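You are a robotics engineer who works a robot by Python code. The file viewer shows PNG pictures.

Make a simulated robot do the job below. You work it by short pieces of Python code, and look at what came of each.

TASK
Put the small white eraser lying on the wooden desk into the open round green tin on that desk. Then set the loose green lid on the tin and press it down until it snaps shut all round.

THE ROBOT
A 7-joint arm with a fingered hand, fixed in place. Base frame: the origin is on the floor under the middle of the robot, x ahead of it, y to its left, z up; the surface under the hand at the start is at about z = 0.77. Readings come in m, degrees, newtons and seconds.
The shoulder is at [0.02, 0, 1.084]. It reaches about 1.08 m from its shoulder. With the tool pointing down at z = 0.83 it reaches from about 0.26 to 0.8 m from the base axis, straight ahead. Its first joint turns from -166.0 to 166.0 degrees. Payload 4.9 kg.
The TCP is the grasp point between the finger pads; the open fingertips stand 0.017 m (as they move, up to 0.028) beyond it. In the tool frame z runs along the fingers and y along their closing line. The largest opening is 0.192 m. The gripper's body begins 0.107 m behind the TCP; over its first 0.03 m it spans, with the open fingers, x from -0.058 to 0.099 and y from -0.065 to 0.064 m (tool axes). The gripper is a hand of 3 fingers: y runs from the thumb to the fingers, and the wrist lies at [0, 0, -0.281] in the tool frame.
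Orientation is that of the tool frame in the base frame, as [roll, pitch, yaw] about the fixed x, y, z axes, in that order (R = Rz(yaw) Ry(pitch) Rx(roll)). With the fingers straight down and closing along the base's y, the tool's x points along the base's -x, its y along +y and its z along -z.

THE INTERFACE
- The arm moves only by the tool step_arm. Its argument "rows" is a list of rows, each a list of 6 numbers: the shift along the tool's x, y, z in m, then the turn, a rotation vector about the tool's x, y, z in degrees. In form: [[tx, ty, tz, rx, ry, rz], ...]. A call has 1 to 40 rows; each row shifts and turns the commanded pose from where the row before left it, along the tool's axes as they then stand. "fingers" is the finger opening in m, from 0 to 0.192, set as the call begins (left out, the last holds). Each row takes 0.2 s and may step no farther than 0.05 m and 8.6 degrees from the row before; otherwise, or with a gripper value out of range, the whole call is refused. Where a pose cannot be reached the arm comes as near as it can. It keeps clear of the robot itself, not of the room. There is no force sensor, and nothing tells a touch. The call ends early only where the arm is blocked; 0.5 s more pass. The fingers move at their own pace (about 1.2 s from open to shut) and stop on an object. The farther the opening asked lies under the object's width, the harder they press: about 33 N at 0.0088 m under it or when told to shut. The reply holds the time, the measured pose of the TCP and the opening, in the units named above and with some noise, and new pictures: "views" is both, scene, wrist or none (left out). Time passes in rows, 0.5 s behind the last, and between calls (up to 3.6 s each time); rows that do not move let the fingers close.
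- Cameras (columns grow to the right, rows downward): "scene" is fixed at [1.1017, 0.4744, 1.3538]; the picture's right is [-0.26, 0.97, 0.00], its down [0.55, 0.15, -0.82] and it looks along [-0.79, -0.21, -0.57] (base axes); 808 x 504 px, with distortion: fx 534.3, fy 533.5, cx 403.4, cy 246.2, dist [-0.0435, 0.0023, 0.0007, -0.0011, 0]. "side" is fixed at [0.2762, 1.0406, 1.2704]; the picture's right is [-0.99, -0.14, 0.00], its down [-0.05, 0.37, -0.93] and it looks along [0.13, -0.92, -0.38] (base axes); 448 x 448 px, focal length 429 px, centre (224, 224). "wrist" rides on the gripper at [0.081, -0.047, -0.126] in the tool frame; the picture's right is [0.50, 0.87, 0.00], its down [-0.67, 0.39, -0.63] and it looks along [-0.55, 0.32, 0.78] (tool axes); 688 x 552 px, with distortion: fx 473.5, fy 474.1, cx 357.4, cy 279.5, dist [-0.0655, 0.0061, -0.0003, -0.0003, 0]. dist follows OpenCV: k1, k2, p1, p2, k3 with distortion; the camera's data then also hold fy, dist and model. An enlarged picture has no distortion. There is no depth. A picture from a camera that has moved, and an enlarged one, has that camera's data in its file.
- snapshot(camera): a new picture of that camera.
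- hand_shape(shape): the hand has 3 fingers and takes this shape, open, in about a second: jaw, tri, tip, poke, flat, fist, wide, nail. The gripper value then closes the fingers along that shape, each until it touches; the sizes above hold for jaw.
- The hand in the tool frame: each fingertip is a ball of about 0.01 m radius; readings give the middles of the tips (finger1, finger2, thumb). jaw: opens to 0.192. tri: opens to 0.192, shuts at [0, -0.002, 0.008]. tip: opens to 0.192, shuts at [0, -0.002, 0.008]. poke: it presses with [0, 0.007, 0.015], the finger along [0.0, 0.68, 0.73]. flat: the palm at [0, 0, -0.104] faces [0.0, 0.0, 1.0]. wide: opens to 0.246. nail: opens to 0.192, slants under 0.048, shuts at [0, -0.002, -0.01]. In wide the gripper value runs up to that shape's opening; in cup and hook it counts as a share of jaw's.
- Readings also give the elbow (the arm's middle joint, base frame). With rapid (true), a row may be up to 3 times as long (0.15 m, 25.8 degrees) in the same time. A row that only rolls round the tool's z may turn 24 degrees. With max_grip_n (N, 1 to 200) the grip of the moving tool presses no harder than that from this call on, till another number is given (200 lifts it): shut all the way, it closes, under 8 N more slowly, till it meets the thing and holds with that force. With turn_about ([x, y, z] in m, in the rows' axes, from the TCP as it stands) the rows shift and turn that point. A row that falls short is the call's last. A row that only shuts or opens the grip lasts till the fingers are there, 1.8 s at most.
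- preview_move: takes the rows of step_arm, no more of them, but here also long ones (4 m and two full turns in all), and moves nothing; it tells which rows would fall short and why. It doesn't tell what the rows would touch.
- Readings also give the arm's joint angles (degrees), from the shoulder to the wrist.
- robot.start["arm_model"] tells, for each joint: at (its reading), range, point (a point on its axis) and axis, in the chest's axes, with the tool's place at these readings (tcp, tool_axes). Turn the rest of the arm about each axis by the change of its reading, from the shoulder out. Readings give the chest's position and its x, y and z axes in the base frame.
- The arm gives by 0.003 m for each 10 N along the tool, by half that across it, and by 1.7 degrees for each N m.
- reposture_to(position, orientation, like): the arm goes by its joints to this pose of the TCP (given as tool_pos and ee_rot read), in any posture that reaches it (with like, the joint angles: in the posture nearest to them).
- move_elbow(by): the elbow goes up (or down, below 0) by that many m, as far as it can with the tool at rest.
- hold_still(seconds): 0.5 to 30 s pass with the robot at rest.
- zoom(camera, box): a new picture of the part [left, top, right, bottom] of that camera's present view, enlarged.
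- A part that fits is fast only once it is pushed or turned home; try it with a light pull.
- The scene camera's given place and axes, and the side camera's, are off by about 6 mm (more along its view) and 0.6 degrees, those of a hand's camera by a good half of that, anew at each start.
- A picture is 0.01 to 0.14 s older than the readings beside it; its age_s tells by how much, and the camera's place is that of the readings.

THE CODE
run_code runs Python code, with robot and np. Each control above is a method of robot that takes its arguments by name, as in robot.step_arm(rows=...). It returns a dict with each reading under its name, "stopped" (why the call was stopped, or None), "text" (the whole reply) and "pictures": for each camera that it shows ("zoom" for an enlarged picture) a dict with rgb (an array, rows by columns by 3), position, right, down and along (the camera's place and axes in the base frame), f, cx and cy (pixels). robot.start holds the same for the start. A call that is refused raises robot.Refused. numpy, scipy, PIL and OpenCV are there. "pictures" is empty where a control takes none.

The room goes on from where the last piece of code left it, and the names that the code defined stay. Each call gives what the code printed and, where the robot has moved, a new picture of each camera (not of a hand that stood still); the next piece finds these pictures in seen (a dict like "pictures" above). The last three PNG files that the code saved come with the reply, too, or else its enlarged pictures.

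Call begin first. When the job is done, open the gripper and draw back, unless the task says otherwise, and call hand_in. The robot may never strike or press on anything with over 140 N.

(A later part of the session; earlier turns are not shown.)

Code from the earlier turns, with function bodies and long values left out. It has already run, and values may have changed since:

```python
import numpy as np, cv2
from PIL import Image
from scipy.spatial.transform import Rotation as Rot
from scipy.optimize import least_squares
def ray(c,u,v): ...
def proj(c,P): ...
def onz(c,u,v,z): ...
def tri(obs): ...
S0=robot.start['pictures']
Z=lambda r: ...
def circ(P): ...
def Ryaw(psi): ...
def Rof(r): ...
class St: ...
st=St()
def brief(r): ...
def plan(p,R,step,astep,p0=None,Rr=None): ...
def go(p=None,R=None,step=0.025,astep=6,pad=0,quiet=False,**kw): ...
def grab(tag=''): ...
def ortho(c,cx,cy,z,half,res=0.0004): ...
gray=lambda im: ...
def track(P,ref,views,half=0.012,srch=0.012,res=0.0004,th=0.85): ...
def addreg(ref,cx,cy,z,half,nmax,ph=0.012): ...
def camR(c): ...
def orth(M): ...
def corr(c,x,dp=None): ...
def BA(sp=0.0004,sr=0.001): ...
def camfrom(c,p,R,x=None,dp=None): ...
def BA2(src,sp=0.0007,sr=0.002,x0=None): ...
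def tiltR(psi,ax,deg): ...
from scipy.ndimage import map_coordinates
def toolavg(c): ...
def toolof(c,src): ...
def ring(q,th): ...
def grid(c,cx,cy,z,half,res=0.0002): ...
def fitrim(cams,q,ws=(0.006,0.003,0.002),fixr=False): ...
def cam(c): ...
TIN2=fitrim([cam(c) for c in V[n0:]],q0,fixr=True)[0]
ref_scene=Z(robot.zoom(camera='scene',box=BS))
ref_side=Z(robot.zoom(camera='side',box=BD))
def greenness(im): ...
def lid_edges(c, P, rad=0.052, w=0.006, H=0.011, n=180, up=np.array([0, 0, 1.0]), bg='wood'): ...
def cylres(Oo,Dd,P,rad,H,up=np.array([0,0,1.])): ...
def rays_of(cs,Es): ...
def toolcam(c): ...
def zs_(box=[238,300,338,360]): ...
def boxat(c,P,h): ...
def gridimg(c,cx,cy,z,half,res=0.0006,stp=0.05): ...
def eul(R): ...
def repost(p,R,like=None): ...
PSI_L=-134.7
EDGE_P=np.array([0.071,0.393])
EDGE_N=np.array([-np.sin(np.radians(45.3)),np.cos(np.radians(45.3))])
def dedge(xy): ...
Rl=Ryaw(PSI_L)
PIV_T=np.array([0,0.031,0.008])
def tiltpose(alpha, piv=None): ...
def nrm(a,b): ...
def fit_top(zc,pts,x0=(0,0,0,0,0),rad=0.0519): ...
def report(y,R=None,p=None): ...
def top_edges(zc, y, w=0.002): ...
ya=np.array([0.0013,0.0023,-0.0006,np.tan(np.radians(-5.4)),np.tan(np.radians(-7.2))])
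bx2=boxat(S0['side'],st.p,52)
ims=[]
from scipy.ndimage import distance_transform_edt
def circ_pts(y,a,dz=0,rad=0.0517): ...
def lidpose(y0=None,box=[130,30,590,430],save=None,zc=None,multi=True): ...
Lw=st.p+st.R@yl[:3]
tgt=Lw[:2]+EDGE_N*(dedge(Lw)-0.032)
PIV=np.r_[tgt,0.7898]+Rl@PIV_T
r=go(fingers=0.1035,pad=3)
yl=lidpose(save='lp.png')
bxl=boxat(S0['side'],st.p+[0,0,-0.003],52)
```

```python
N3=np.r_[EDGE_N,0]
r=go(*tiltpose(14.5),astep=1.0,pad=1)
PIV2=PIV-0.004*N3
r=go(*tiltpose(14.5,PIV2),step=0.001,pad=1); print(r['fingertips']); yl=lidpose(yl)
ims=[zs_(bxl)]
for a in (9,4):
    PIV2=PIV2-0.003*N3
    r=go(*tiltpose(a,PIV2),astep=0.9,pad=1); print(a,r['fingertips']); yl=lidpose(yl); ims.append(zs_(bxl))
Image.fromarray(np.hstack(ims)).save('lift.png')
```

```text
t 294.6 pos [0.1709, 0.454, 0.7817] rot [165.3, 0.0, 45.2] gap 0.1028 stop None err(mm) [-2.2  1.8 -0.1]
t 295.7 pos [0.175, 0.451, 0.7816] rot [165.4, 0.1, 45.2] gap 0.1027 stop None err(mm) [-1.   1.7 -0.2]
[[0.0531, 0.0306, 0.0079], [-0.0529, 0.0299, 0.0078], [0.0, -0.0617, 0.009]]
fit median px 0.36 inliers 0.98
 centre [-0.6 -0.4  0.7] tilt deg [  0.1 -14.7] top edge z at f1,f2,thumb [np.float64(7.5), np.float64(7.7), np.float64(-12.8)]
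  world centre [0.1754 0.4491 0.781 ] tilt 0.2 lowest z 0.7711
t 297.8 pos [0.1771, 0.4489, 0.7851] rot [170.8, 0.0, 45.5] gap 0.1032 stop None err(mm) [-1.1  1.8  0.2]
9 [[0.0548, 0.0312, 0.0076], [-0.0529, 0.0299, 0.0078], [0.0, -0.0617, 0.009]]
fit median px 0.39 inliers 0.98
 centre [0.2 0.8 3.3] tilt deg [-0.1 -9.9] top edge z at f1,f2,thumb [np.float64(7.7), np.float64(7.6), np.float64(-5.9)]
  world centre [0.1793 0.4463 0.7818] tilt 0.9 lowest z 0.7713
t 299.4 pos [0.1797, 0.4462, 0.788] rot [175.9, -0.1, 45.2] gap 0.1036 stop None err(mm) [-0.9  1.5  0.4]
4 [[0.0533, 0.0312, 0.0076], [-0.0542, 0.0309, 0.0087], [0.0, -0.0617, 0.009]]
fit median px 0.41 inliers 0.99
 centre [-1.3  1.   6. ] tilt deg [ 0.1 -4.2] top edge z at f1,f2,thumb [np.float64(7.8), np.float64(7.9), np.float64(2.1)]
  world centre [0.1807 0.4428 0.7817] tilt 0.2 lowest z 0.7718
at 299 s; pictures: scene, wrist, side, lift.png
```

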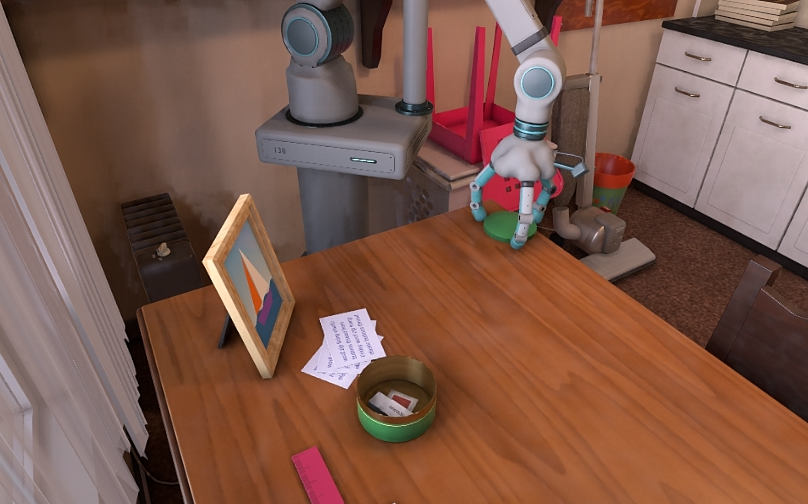

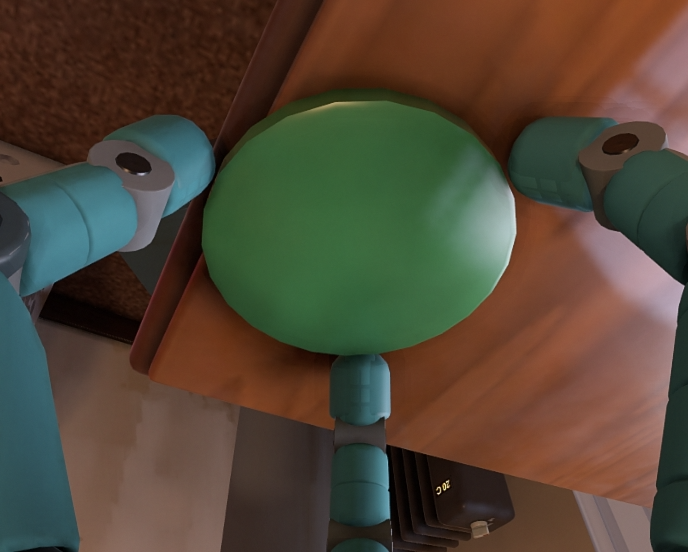

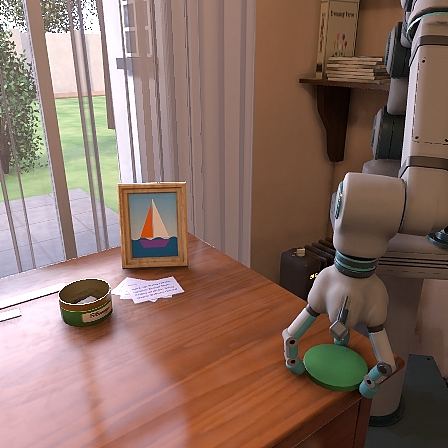

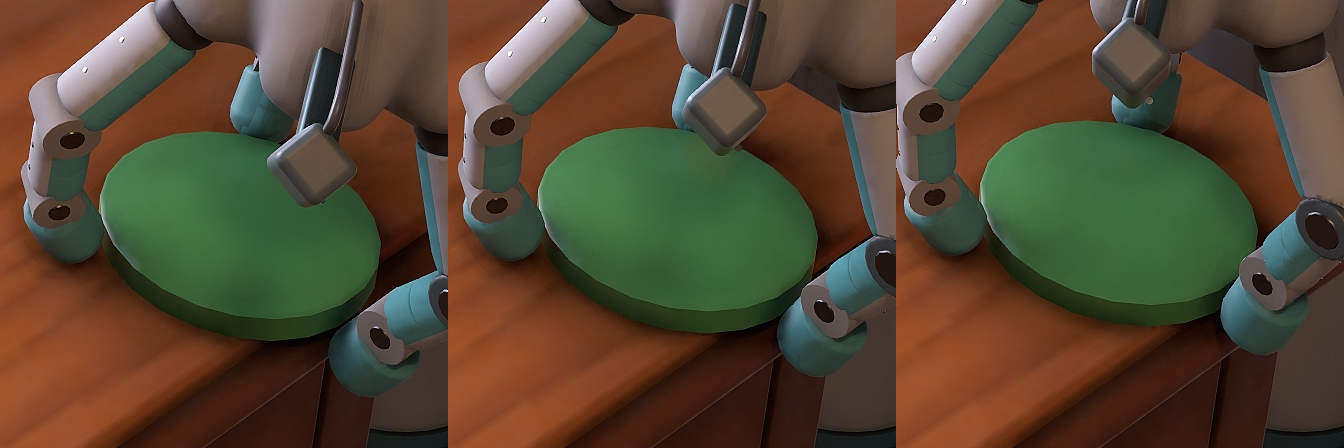

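```python
PIV=PIV+0.002*N3*-1
r=go(*tiltpose(4,PIV),step=0.002,pad=1)
r=go(fingers=0.112,pad=1)
r=go(*tiltpose(10,PIV),astep=1.2,pad=1)
r=go(fingers=0.095,max_grip_n=2,pad=6); print(r['fingertips']); yl=lidpose(yl)
PIV[2]=0.7812
for a in (6,2,-2):
    r=go(*tiltpose(a,PIV),astep=0.8,pad=1); print(a,r['fingertips']); yl=lidpose(yl)
Image.fromarray(zs_(bxl)).save('s.png')
```

```text
t 300.7 pos [0.173, 0.4516, 0.7865] rot [175.9, -0.1, 45.3] gap 0.1033 stop None err(mm) [-1.9  1.2 -1.1]
t 301.8 pos [0.1731, 0.4518, 0.7863] rot [176.0, -0.2, 45.2] gap 0.1121 stop None err(mm) [-1.8  1.4 -1.3]
t 303.2 pos [0.1737, 0.4523, 0.7831] rot [169.8, -0.1, 45.4] gap 0.1114 stop None err(mm) [-0.9  1.6 -1.2]
t 305.2 pos [0.1739, 0.452, 0.7834] rot [169.8, 0.0, 45.4] gap 0.1009 stop None err(mm) [-0.7  1.3 -0.9]
[[0.0535, 0.0323, 0.0076], [-0.0542, 0.0309, 0.0085], [0.0002, -0.0579, 0.008]]
fit median px 0.71 inliers 0.88
 centre [1.9 0.9 1.9] tilt deg [-1.8 -8.7] top edge z at f1,f2,thumb [np.float64(7.1), np.float64(4.3), np.float64(-6.3)]
  world centre [0.1768 0.4511 0.7826] tilt 2.2 lowest z 0.7709
t 306.5 pos [0.1735, 0.4529, 0.7868] rot [173.5, -0.1, 45.6] gap 0.1004 stop None err(mm) [-1.3  2.4  0.9]
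6 [[0.0526, 0.0313, 0.0079], [-0.053, 0.0313, 0.007], [0.0002, -0.0579, 0.008]]
fit median px 0.7 inliers 0.88
 centre [ 0.6  2.6 -1.2] tilt deg [ -1.4 -11.8] top edge z at f1,f2,thumb [np.float64(4.8), np.float64(2.5), np.float64(-12.7)]
  world centre [0.177  0.4492 0.7874] tilt 6.0 lowest z 0.7723
t 308.0 pos [0.1742, 0.4513, 0.7884] rot [177.9, 0.0, 45.4] gap 0.1004 stop None err(mm) [-0.9  1.1  0.3]
2 [[0.0526, 0.0313, 0.0079], [-0.0522, 0.0313, 0.0083], [0.0002, -0.0579, 0.008]]
fit median px 0.37 inliers 0.98
 centre [-0.2  3.5  0.9] tilt deg [-1.7 -8.9] top edge z at f1,f2,thumb [np.float64(5.7), np.float64(3.1), np.float64(-7.8)]
  world centre [0.1774 0.4476 0.7874] tilt 7.1 lowest z 0.7713
t 309.4 pos [0.1744, 0.4534, 0.7898] rot [-178.2, 0.1, 45.2] gap 0.1008 stop None err(mm) [-1.1  3.6 -0.5]
-2 [[0.0542, 0.0315, 0.0081], [-0.0522, 0.0313, 0.0083], [-0.0001, -0.0583, 0.0078]]
fit median px 0.37 inliers 0.97
 centre [ 0.1  3.1 -0. ] tilt deg [-2.9 -7.6] top edge z at f1,f2,thumb [np.float64(5.3), np.float64(0.8), np.float64(-7.4)]
  world centre [0.1777 0.4477 0.7902] tilt 10.0 lowest z 0.7716
at 309 s; pictures: scene, wrist, side, s.png
```

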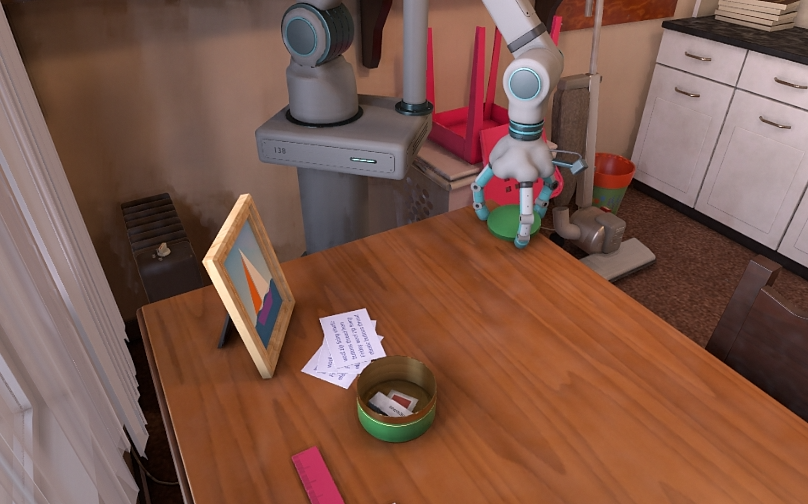

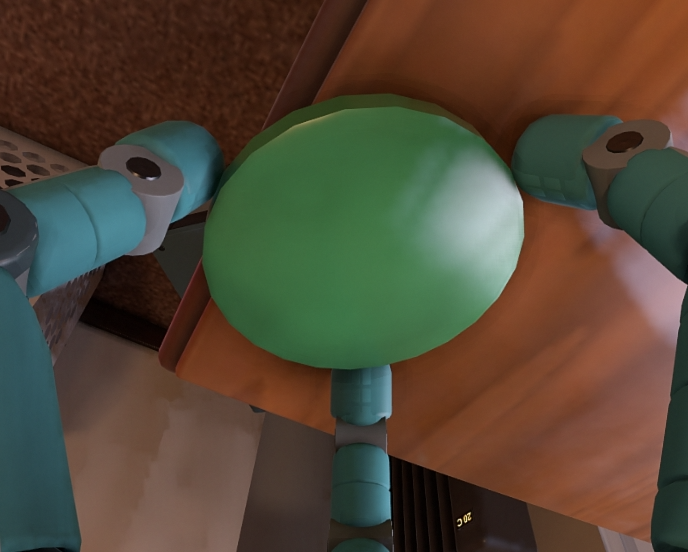

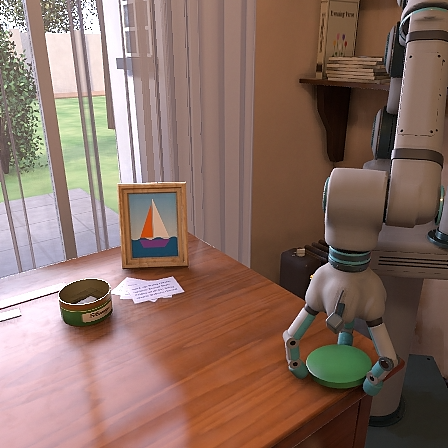

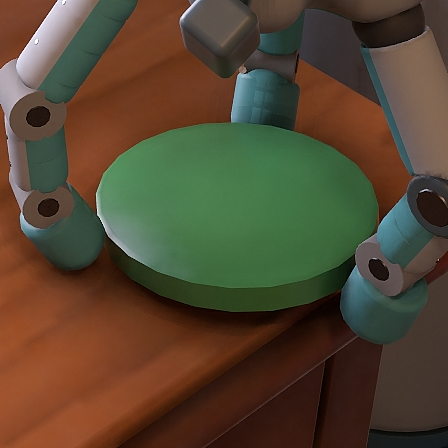

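```python
def edges3(y): return [1000*(y[2]-(y[3]*(0.052*np.cos(a)-y[0])+y[4]*(0.052*np.sin(a)-y[1]))) for a in np.radians([30,150,270])]
for a in (-5,-8,-11):
    r=go(*tiltpose(a,PIV),astep=0.8,pad=1); print(a,r['fingertips']); yl=lidpose(yl)
    e=edges3(yl)
    if e[1]<-4.5 or e[2]>-3: break
Image.fromarray(zs_(bxl)).save('s.png')
```

```text
t 310.4 pos [0.1751, 0.4511, 0.7917] rot [-175.5, 0.0, 45.2] gap 0.1001 stop None err(mm) [-0.7  1.6 -0.2]
-5 [[0.0542, 0.0315, 0.0081], [-0.0532, 0.0314, 0.0065], [-0.0001, -0.0583, 0.0078]]
fit median px 0.33 inliers 0.99
 centre [ 0.2  2.7 -0.3] tilt deg [-2.7 -7.3] top edge z at f1,f2,thumb [np.float64(4.8), np.float64(0.6), np.float64(-7.2)]
  world centre [0.1779 0.4477 0.7919] tilt 12.6 lowest z 0.7711
t 311.7 pos [0.174, 0.4516, 0.7924] rot [-172.2, 0.0, 45.3] gap 0.1001 stop None err(mm) [-2.3  2.6 -1. ]
-8 [[0.0543, 0.0308, 0.0074], [-0.0532, 0.0314, 0.0065], [-0.0001, -0.0583, 0.0078]]
fit median px 0.38 inliers 0.97
 centre [ 0.   2.8 -0.7] tilt deg [-2.8 -6.9] top edge z at f1,f2,thumb [np.float64(4.3), np.float64(-0.2), np.float64(-7.3)]
  world centre [0.1783 0.447  0.7938] tilt 15.1 lowest z 0.7709
t 312.9 pos [0.1756, 0.4497, 0.7954] rot [-169.4, -0.2, 45.5] gap 0.1005 stop None err(mm) [-1.2  1.1  0.4]
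-11 [[0.0538, 0.0305, 0.0076], [-0.053, 0.0309, 0.0072], [-0.0001, -0.0583, 0.0078]]
fit median px 0.35 inliers 0.99
 centre [ 0.1  2.3 -1.2] tilt deg [-3.5 -6.4] top edge z at f1,f2,thumb [np.float64(4.2), np.float64(-1.3), np.float64(-7.3)]
  world centre [0.1786 0.4469 0.7957] tilt 17.7 lowest z 0.7706
at 313 s; pictures: scene, wrist, side, s.png
```

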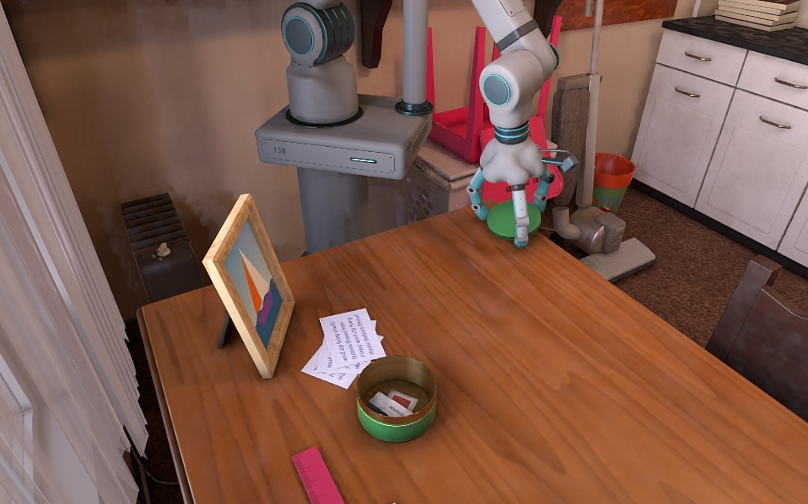

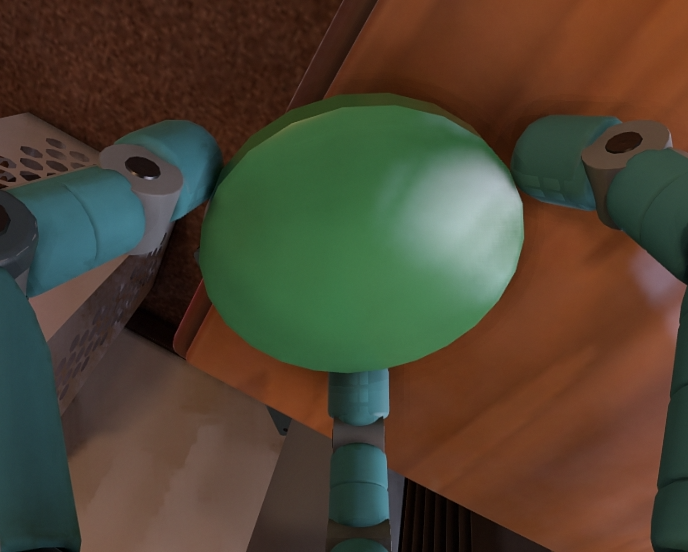

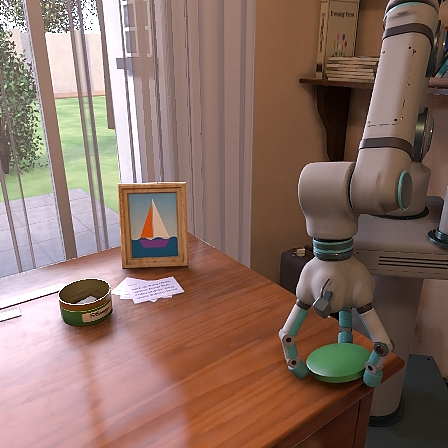

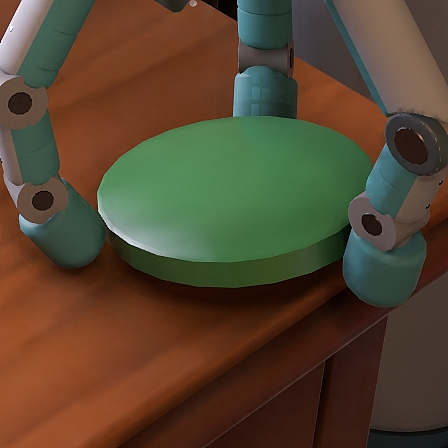

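```python
ZD=0.7712
def Rtilt(psi,gx,gy): return Ryaw(psi)@Rot.from_rotvec([gy,-gx,0],degrees=True).as_matrix()
A360=np.radians(np.arange(0,360,1))
def place(xy,R,y,extra=0.0):
    # tool position that puts the lid centre over xy with its lowest rim point (over the desk) on the desk
    p=np.r_[xy-(R@y[:3])[:2],0.]
    rim=circ_pts(y,A360,0.0098)@R.T+p
    on=(EDGE_P-rim[:,:2])@EDGE_N>0
    p[2]=ZD-rim[on,2].min()+extra
    tips=np.array([[0.0535,0.031,0.0075],[-0.053,0.031,0.0075],[0,-0.058,0.008]])@R.T+p
    return p,[(round(dedge(t),3),round((t[2]-0.0095-ZD)*1000,1)) for t in tips]
def through(wps,step=0.004,astep=3,**kw):
    rows=[];p0,R0_=st.p,st.R
    for p,R in wps: rows+=plan(p,R,step,astep,p0,R0_); p0,R0_=p,R
    rows+=[[0.]*6]
    while rows:
        r=robot.step_arm(rows=rows[:40],**kw); rows=rows[40:]
        if r['stopped']: print('STOPPED',r['text']); break
    st.p,st.R,st.last=p0,R0_,r; brief(r); return r
cxy=(st.p+st.R@yl[:3])[:2]; print(place(cxy,st.R,yl),st.p,dedge(cxy))
cin=cxy-EDGE_N*(0.08-dedge(cxy))
R=st.R.copy(); z0=st.p[2]+0.0003
wp=lambda xy,R:(np.r_[xy-(R@yl[:3])[:2],z0],R)
r=through([wp(cin,R)]); yl=lidpose(yl)
r=through([wp(cin,Rtilt(PSI_L+k,0,11)) for k in np.arange(3,121,3)]); print(r['fingertips']); yl=lidpose(yl)
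```

```text
(array([0.1768, 0.4486, 0.7955]), [(0.065, np.float64(1.6)), (0.065, np.float64(1.6)), (-0.022, np.float64(18.0))]) [0.1768 0.4486 0.795 ] 0.03858610844175066
t 315.4 pos [0.2035, 0.4221, 0.795] rot [-169.2, -0.4, 45.4] gap 0.1006 stop None err(mm) [-2.7  2.7 -0.3]
fit median px 0.4 inliers 0.97
 centre [ 0.2  1.8 -1.2] tilt deg [-3.8 -6.2] top edge z at f1,f2,thumb [np.float64(4.4), np.float64(-1.5), np.float64(-7.0)]
  world centre [0.2078 0.4181 0.7961] tilt 17.6 lowest z 0.7711
t 324.1 pos [0.2064, 0.4192, 0.7956] rot [-169.2, 0.0, 164.9] gap 0.1003 stop None err(mm) [-1.3  3.5  0.3]
[[0.0526, 0.0315, 0.0064], [-0.0523, 0.0314, 0.0066], [0.0009, -0.058, 0.0089]]
fit median px 0.42 inliers 0.97
 centre [-0.3  2.5 -1.7] tilt deg [-3.4 -6.7] top edge z at f1,f2,thumb [np.float64(3.8), np.float64(-1.6), np.float64(-8.1)]
  world centre [0.2087 0.4184 0.7964] tilt 18.0 lowest z 0.7712
at 324 s; pictures: scene, wrist, side, 396_zoom.png, 399_zoom.png
```

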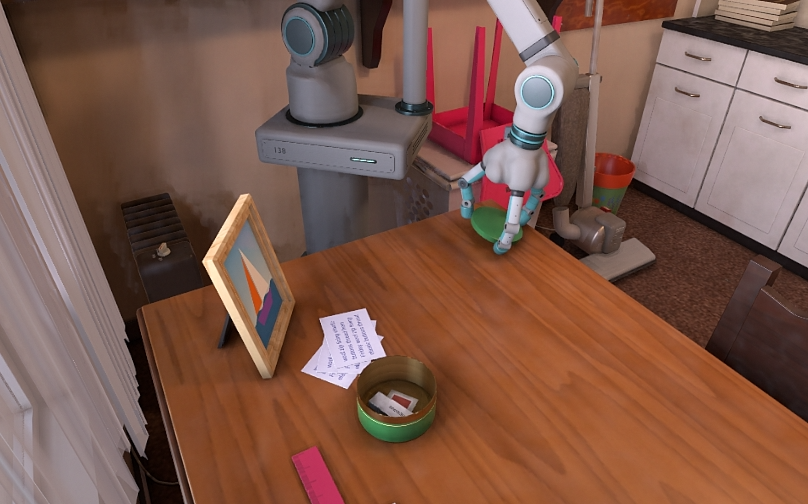

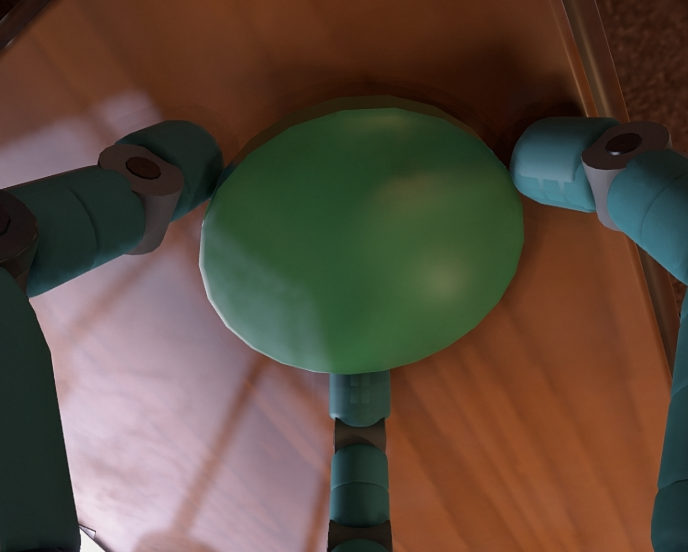

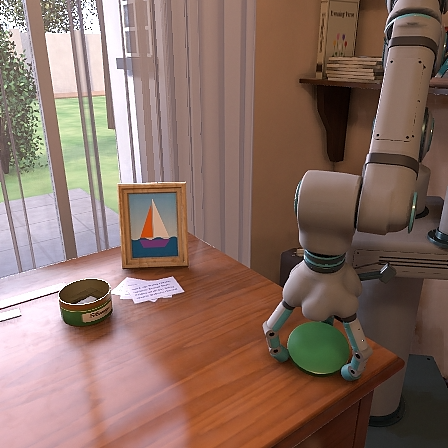

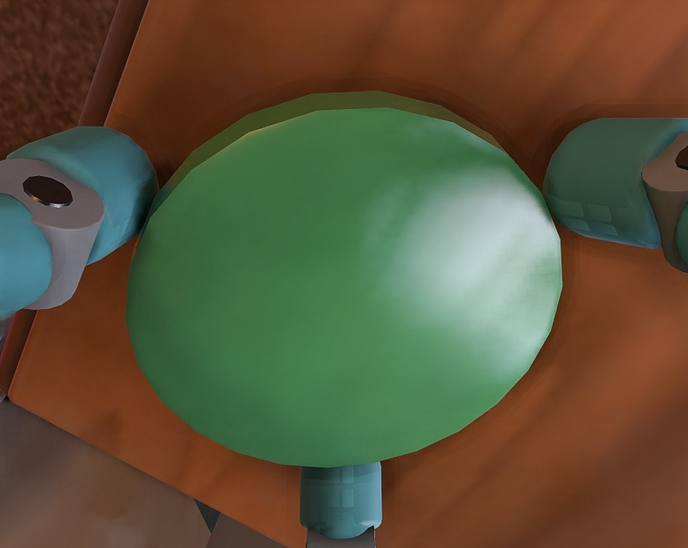

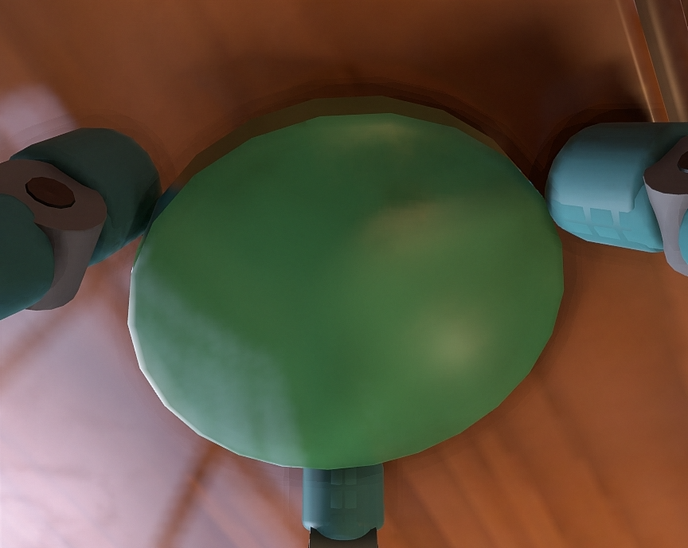

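```python
PSI2=PSI_L+120
cout=cin+EDGE_N*(dedge(cin)-0.037)
R1=Rtilt(PSI2,0,11); p,info=place(cout,R1,yl); print(p,info,z0)
r=through([(np.r_[p[:2],z0],R1)]); yl=lidpose(yl)
wps=[]
for s in np.linspace(0,1,13)[1:]:
    R=Rtilt(PSI2,14.5*s,11-6.3*s); p,info=place(cout,R,yl,-0.0004); wps.append((p,R)); print(round(s,2),p,info)
r=through(wps,step=0.002,astep=1.5); print(r['fingertips']); yl=lidpose(yl)
Image.fromarray(zs_(bxl)).save('s.png')
```

```text
[0.1765 0.4453 0.7953] [(-0.023, np.float64(1.3)), (0.07, np.float64(1.3)), (0.067, np.float64(17.8))] 0.7952680963242542
t 326.8 pos [0.177, 0.4462, 0.7943] rot [-169.1, 0.7, 165.0] gap 0.1005 stop None err(mm) [ 0.5  0.9 -1. ]
fit median px 0.35 inliers 0.98
 centre [-0.6  2.  -2.2] tilt deg [-2.8 -6. ] top edge z at f1,f2,thumb [np.float64(2.5), np.float64(-1.9), np.float64(-7.9)]
  world centre [0.1777 0.4475 0.7971] tilt 17.3 lowest z 0.7724
0.08 [0.1763 0.4459 0.7934] [(-0.023, np.float64(-1.4)), (0.069, np.float64(0.8)), (0.067, np.float64(15.4))]
0.17 [0.1764 0.4459 0.7932] [(-0.023, np.float64(-2.4)), (0.069, np.float64(2.0)), (0.067, np.float64(14.7))]
0.25 [0.1764 0.4459 0.7932] [(-0.022, np.float64(-3.4)), (0.069, np.float64(3.3)), (0.067, np.float64(14.1))]
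0.33 [0.1765 0.4459 0.7931] [(-0.022, np.float64(-4.3)), (0.069, np.float64(4.7)), (0.067, np.float64(13.5))]
0.42 [0.1765 0.4459 0.7931] [(-0.022, np.float64(-5.1)), (0.069, np.float64(6.0)), (0.067, np.float64(12.9))]
0.5 [0.1766 0.4459 0.793 ] [(-0.022, np.float64(-6.0)), (0.069, np.float64(7.4)), (0.068, np.float64(12.4))]
0.58 [0.1766 0.4459 0.793 ] [(-0.021, np.float64(-6.9)), (0.069, np.float64(8.8)), (0.068, np.float64(11.8))]
0.67 [0.1767 0.4459 0.793 ] [(-0.021, np.float64(-7.6)), (0.069, np.float64(10.2)), (0.068, np.float64(11.3))]
0.75 [0.1767 0.4459 0.793 ] [(-0.021, np.float64(-8.5)), (0.069, np.float64(11.6)), (0.068, np.float64(10.8))]
0.83 [0.1768 0.4459 0.7931] [(-0.02, np.float64(-9.2)), (0.069, np.float64(13.0)), (0.068, np.float64(10.3))]
0.92 [0.1768 0.4459 0.793 ] [(-0.02, np.float64(-10.0)), (0.069, np.float64(14.4)), (0.068, np.float64(9.8))]
1.0 [0.1769 0.4459 0.7931] [(-0.02, np.float64(-10.7)), (0.069, np.float64(15.9)), (0.068, np.float64(9.4))]
t 329.6 pos [0.1757, 0.4469, 0.7899] rot [-175.5, 14.5, 165.5] gap 0.1002 stop None err(mm) [-1.2  1.  -3.2]
[[0.0535, 0.031, 0.0067], [-0.0535, 0.0314, 0.0084], [0.0005, -0.0575, 0.0079]]
fit median px 0.52 inliers 0.93
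 centre [-0.2  2.6 -3.3] tilt deg [ 0.1 -5.4] top edge z at f1,f2,thumb [np.float64(-1.1), np.float64(-0.9), np.float64(-8.4)]
  world centre [0.177  0.4488 0.7961] tilt 17.6 lowest z 0.7712
at 330 s; pictures: scene, wrist, side, s.png
```

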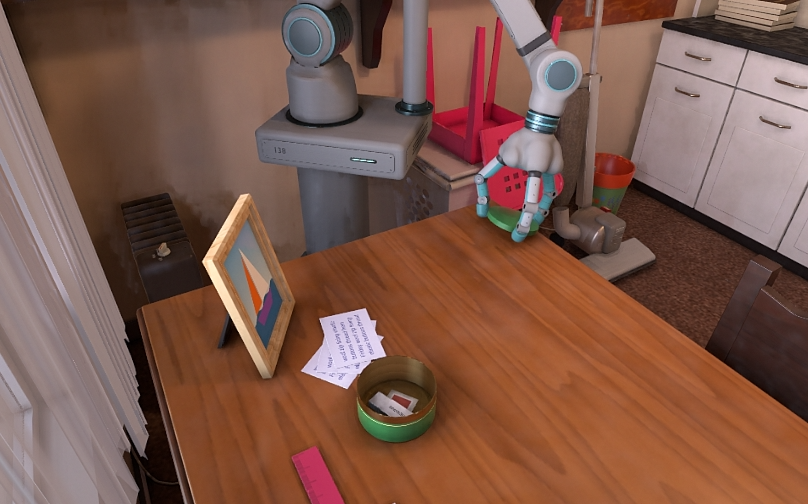

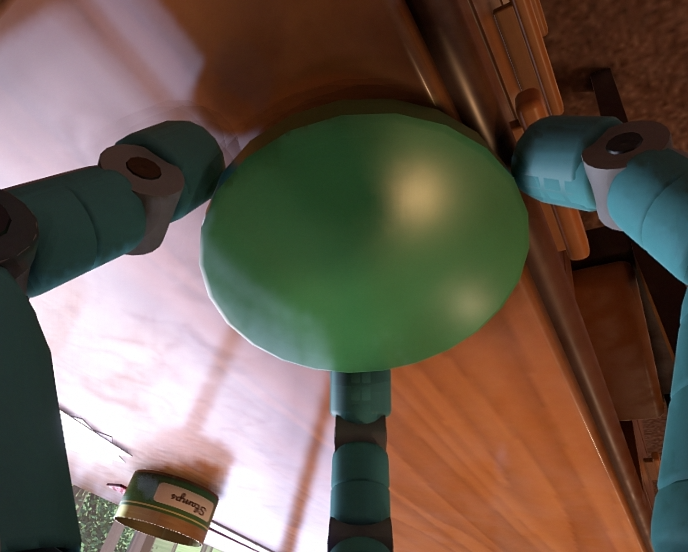

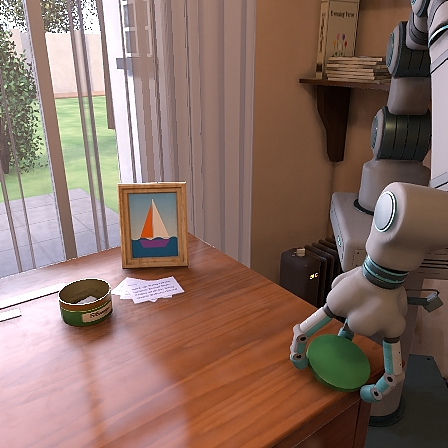

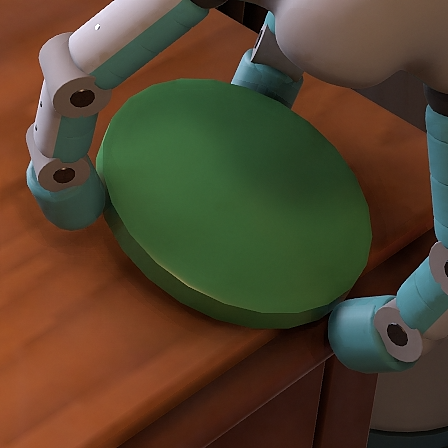

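```python
r=go(fingers=0.091,max_grip_n=5,pad=3); print(r['fingertips']); yl=lidpose(yl)
r=through([(st.p+[0,0,0.004]-0.004*N3,Rtilt(PSI2,0,0))],step=0.002,astep=1.5); yl=lidpose(yl)
r=through([(st.p-0.09*N3,st.R)],step=0.005); yl=lidpose(yl)
r=robot.hold_still(seconds=3); print(r['finger_gap'],r['fingertips']); yl=lidpose(yl,save='lp.png')
Image.fromarray(zs_(boxat(S0['side'],st.p,52))).save('s.png')
```

```text
t 330.5 pos [0.1759, 0.4471, 0.7898] rot [-175.5, 14.5, 165.5] gap 0.099 stop None err(mm) [-1.   1.2 -3.3]
[[0.0527, 0.0309, 0.0077], [-0.0529, 0.0294, 0.0065], [-0.0003, -0.0567, 0.0078]]
fit median px 0.53 inliers 0.93
 centre [-0.5  2.5 -3.7] tilt deg [-0.5 -5.3] top edge z at f1,f2,thumb [np.float64(-1.1), np.float64(-2.0), np.float64(-8.8)]
  world centre [0.1772 0.4487 0.7966] tilt 18.0 lowest z 0.7713
t 333.1 pos [0.1779, 0.4443, 0.7955] rot [179.8, 0.1, 165.0] gap 0.099 stop None err(mm) [-1.8  1.2 -1.6]
fit median px 0.47 inliers 0.97
 centre [-0.3  2.5 -4. ] tilt deg [-0.6 -5.3] top edge z at f1,f2,thumb [np.float64(-1.3), np.float64(-2.2), np.float64(-9.0)]
  world centre [0.1806 0.4454 0.8011] tilt 5.3 lowest z 0.7866
t 336.9 pos [0.2419, 0.3799, 0.7942] rot [179.9, 0.0, 165.0] gap 0.099 stop None err(mm) [-1.8  0.1 -2.9]
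fit median px 0.44 inliers 0.97
 centre [-0.1  2.3 -3.8] tilt deg [-0.4 -5.4] top edge z at f1,f2,thumb [np.float64(-1.2), np.float64(-1.8), np.float64(-8.9)]
  world centre [0.2443 0.382  0.8009] tilt 5.5 lowest z 0.7863
0.0991 [[0.0528, 0.0313, 0.0067], [-0.0522, 0.0293, 0.007], [-0.0003, -0.0567, 0.0078]]
fit median px 0.46 inliers 0.98
 centre [-0.5  2.2 -3.8] tilt deg [-0.4 -5.3] top edge z at f1,f2,thumb [np.float64(-1.3), np.float64(-1.9), np.float64(-8.8)]
  world centre [0.2448 0.3818 0.8009] tilt 5.3 lowest z 0.7865
at 340 s; pictures: scene, wrist, side, lp.png, s.png
```

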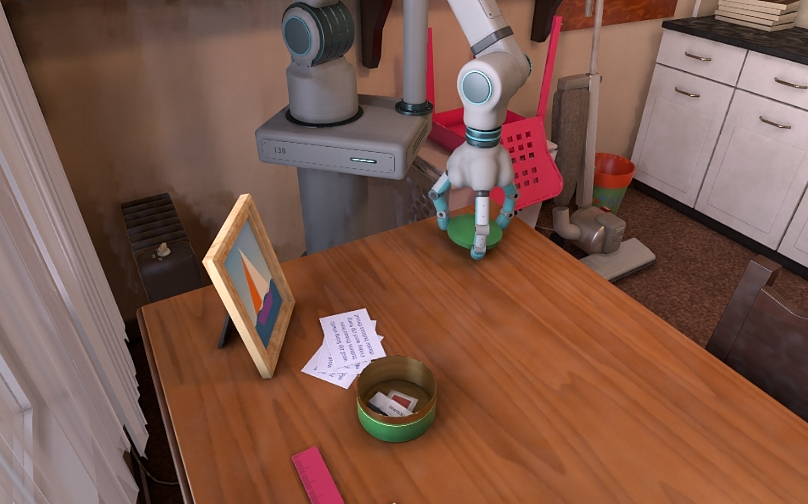

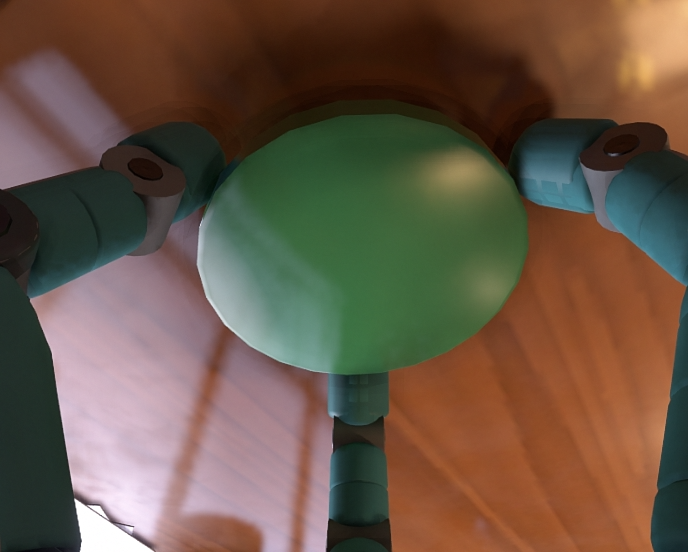

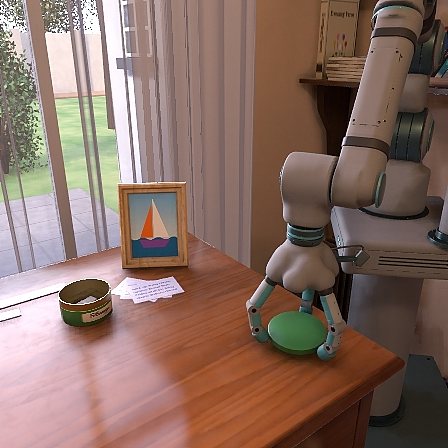

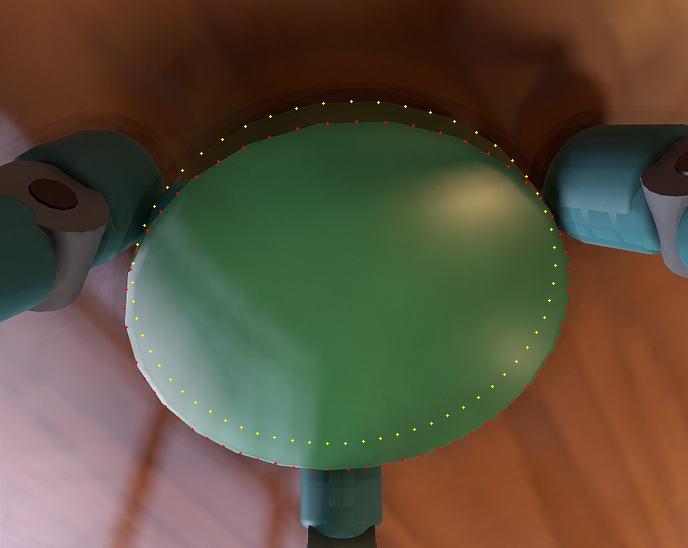

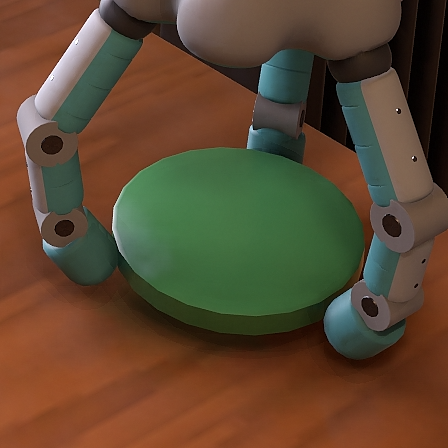

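```python
YL=yl.copy()
def Rlevel(psi,y):
    n=nrm(y[3],y[4]); ax=np.cross(n,[0,0,1.]); ang=np.arcsin(np.linalg.norm(ax))
    return Ryaw(psi)@Rot.from_rotvec(ax/np.linalg.norm(ax)*ang).as_matrix()
PSI3=-23; RL=Rlevel(PSI3,YL); print(RL@nrm(YL[3],YL[4]))
r=go(st.p+[0.02,0,0.03],RL,step=0.005,astep=1.5)
r=go([0.50,0.36,0.86],step=0.012)
ptop=np.array([TIN2[0],TIN2[1],0.8204+0.0098+0.02])
r=go(np.r_[(ptop-RL@YL[:3])[:2],0.86],step=0.01)
r=go(ptop-RL@YL[:3],step=0.004,pad=3); print(r['fingertips'])
yl=lidpose(YL,multi=False)
BS2=[322,305,472,455]; BD2=[38,245,133,340]
sc=Z(robot.zoom(camera='scene',box=BS2)); sd=Z(robot.zoom(camera='side',box=BD2))
```

```text
[-0. -0. -1.]
t 341.8 pos [0.2609, 0.3809, 0.8236] rot [174.5, -0.4, 156.7] gap 0.0994 stop None err(mm) [-2.8  1.1 -3.5]
t 346.2 pos [0.4987, 0.3569, 0.8573] rot [174.6, -0.4, 156.7] gap 0.0994 stop None err(mm) [-1.3 -3.1 -2.7]
t 350.1 pos [0.6563, 0.3393, 0.8586] rot [174.6, -0.4, 156.7] gap 0.0989 stop None err(mm) [-2.9 -4.  -1.4]
t 351.5 pos [0.6564, 0.3385, 0.8439] rot [174.6, -0.4, 156.7] gap 0.0989 stop None err(mm) [-2.8 -4.8 -2.3]
[[0.0535, 0.0302, 0.0072], [-0.0522, 0.0293, 0.007], [0.0001, -0.0574, 0.0084]]
fit median px 0.46 inliers 0.95
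 centre [-0.4  2.3 -3.8] tilt deg [-0.3 -5.8] top edge z at f1,f2,thumb [np.float64(-1.1), np.float64(-1.6), np.float64(-9.2)]
  world centre [0.6604 0.3449 0.8501] tilt 0.5 lowest z 0.84
at 352 s; pictures: scene, wrist, side, 421_zoom.png, 422_zoom.png, 423_zoom.png
```

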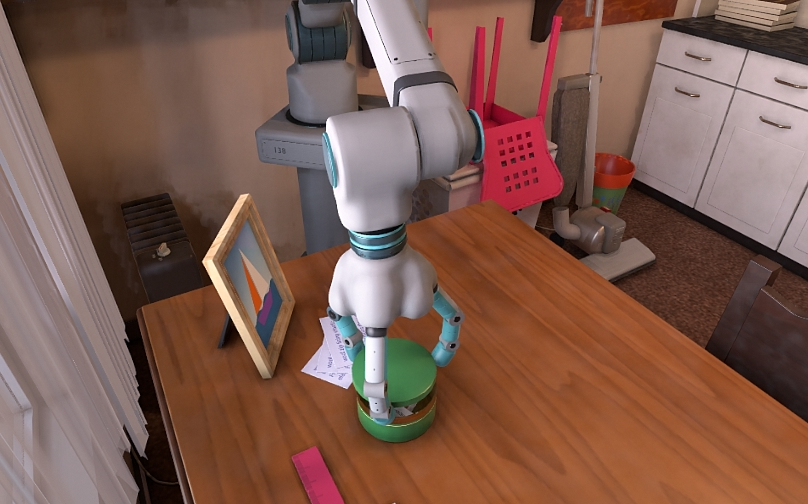

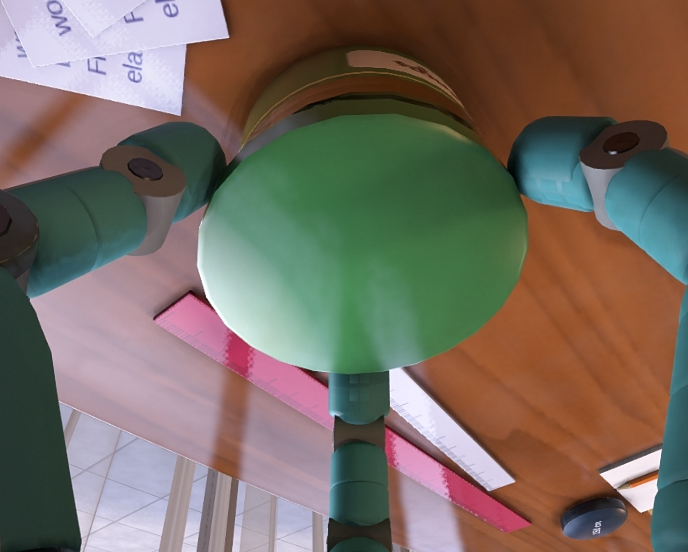

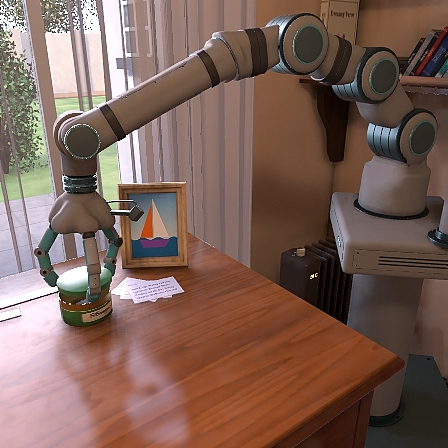

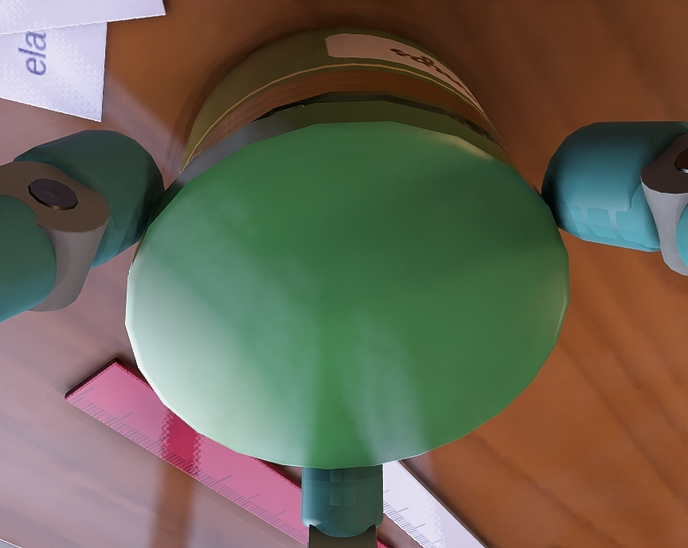

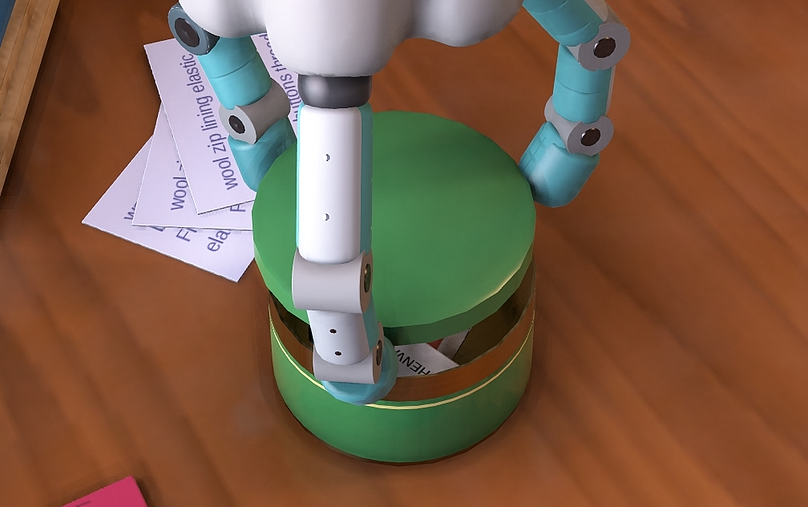

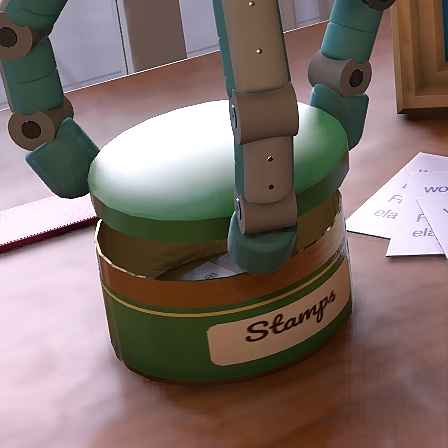

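```python
def edgeDT(rgb,lo=50,hi=100,sig=1.2):
    im=cv2.GaussianBlur(rgb,(0,0),sig).astype(np.float32); im=np.log(im+12)*60
    gx=np.stack([cv2.Sobel(im[...,k],cv2.CV_32F,1,0) for k in range(3)],2); gy=np.stack([cv2.Sobel(im[...,k],cv2.CV_32F,0,1) for k in range(3)],2)
    ed=cv2.Canny(np.ascontiguousarray((gx*8).astype(np.int16)),np.ascontiguousarray((gy*8).astype(np.int16)),lo,hi,L2gradient=True)
    return distance_transform_edt(ed==0)
def shifted(c,d): e=dict(c); e['position']=np.array(c['position'])+d; return e
# fixed-camera correction (a shift), from the tin's rim in the reference pictures
rim_scene=[(245,212),(246,195),(260,160),(303,115),(367,89),(400,85),(437,87),(470,94),(502,109),(553,153),(570,182),(577,215),(573,244),(556,276),(526,308),(484,331),(445,343),(405,346),(365,340),(330,328),(295,305),(262,271),(248,240)]
def fitshift(c,pts,rad):
    def f(d):
        P=np.array([onz(shifted(c,d),u,v,TIN2[2]) for u,v in pts]); return np.r_[np.linalg.norm(P[:,:2]-TIN2[:2],axis=1)-rad, d*0.02]
    r=least_squares(f,np.zeros(3),loss='soft_l1',f_scale=0.0003,x_scale=1e-3); return r.x,np.median(np.abs(r.fun[:-3]))
dS,e=fitshift(ref_scene,rim_scene,0.0496); print(dS,e)
g=gray(ref_side['rgb']); q,_,_=fitrim([ref_side],np.array([0.661,0.342,0.8204,0.0495]),fixr=True); print(q)
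ptsd=[]
for t in np.radians(np.arange(0,360,4)):
    dr=np.linspace(-0.003,0.003,41); uv=proj(ref_side,np.stack([q[0]+(q[3]+dr)*np.cos(t),q[1]+(q[3]+dr)*np.sin(t),np.full(41,q[2])],1))
    v=map_coordinates(g,uv.T[::-1],order=1); k=v.argmax()
    if 3<k<37 and v[k]>200: 
        w=np.clip(v-(v[k]-15),0,None); ptsd.append((uv*w[:,None]).sum(0)/w.sum())
dD,e=fitshift(ref_side,ptsd,0.0494); print(len(ptsd),dD,e)
def wcirc(y,a,dz=0,rad=0.0517):
    n=nrm(y[3],y[4]); e1=np.cross([0,1,0],n); e1/=np.linalg.norm(e1); e2=np.cross(n,e1)
    return y[:3]-dz*n+rad*(np.outer(np.cos(a),e1)+np.outer(np.sin(a),e2))
def lidworld(sc,sd,y0,save='lw.png'):
    cs=[shifted(sc,dS),shifted(sd,dD)]; DT=[edgeDT(c['rgb']) for c in cs]; a=np.radians(np.arange(0,360,2)); near=[np.radians(np.arange(-75,76,2)+z) for z in (16,119)]
    def f(y):
        return np.concatenate([map_coordinates(D,proj(c,np.vstack([wcirc(y,a),wcirc(y,nb,0.0098)])).T[::-1],order=1,mode='nearest') for c,D,nb in zip(cs,DT,near)])
    best=None
    for d in ([0,0,0],[.002,0,0],[-.002,0,0],[0,.002,0],[0,-.002,0],[0,0,.002],[0,0,-.002]):
        s=np.array(y0)+np.r_[d,0,0]
        for fs in (4,1.0): r=least_squares(f,s,loss='cauchy',f_scale=fs,x_scale=[1e-3]*3+[0.02]*2,max_nfev=50); s=r.x
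        if best is None or r.cost<best.cost: best=r
    y=best.x; ims=[]
    for c,nb in zip(cs,near):
        I=c['rgb'].copy()
        for P,col in ((wcirc(y,a[::3]),(255,0,0)),(wcirc(y,nb[::3],0.0098),(255,255,0)),(ring(TIN2,nb[::3]),(0,255,255))):
            for u,v in proj(c,P): cv2.circle(I,(int(round(u)),int(round(v))),1,col,-1)
        ims.append(np.pad(I,((0,507-I.shape[0]),(0,0),(0,0))))
    if save: Image.fromarray(np.hstack(ims)).save(save)
    b=y[:3]-0.0098*nrm(y[3],y[4])
    print('lid top',y[:3],'tilt',np.degrees(y[3:]).round(2),'rim offset mm',((b[:2]-TIN2[:2])*1000).round(2),'bottom above rim mm',round((b[2]-TIN2[2])*1000,2),'inl',(best.fun<1.5).mean().round(2))
    return y
yw=lidworld(sc,sd,[0.6576,0.3404,0.848,0,0])
```

```text
[-0.0085 -0.0054 -0.0098] 0.00030862068952342003
[0.6606 0.3422 0.8204 0.0495]
90 [ 0.003  -0.0035 -0.0039] 0.00015471030136688865
lid top [0.6591 0.3411 0.8475] tilt [0.25 0.22] rim offset mm [-1.43 -3.66] bottom above rim mm 17.34 inl 0.85
at 352 s; pictures: lw.png
```

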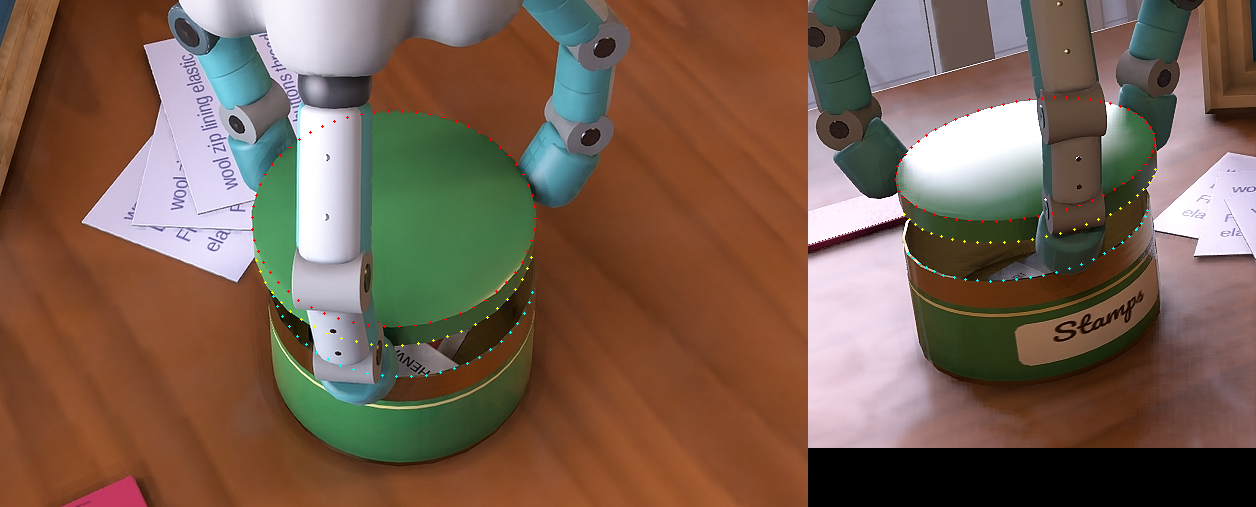

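```python
def look(y0,save='lw.png'):
    sc=Z(robot.zoom(camera='scene',box=BS2)); sd=Z(robot.zoom(camera='side',box=BD2)); return lidworld(sc,sd,y0,save)
d=np.array([0.0016,0.0038,0]); r=go(st.p+d,step=0.002,pad=1)
r=go(st.p+[0,0,-0.013],step=0.003,pad=3)
yw=look(yw+np.r_[d+[0,0,-0.013],0,0])
yl=lidpose(YL,multi=False)
print('by readings: lid centre - tin',((np.array(r['tool_pos'])+Rof(r)@yl[:3])-TIN2[:3])*1000)
```

```text
t 352.6 pos [0.6601, 0.3443, 0.846] rot [174.6, -0.4, 156.7] gap 0.0989 stop None err(mm) [-0.7 -2.8 -0.2]
t 354.3 pos [0.6575, 0.3443, 0.8308] rot [174.6, -0.4, 156.7] gap 0.0989 stop None err(mm) [-3.3 -2.8 -2.4]
lid top [0.6593 0.3451 0.8346] tilt [0.34 0.23] rim offset mm [-1.27  0.3 ] bottom above rim mm 4.42 inl 0.84
fit median px 0.44 inliers 0.99
 centre [-0.5  2.4 -3.6] tilt deg [-0.3 -5.6] top edge z at f1,f2,thumb [np.float64(-1.1), np.float64(-1.6), np.float64(-9.0)]
  world centre [0.6621 0.3487 0.837 ] tilt 0.3 lowest z 0.827
by readings: lid centre - tin [-1.7126  1.1738 14.2747]
at 354 s; pictures: scene, wrist, side, lw.png
```

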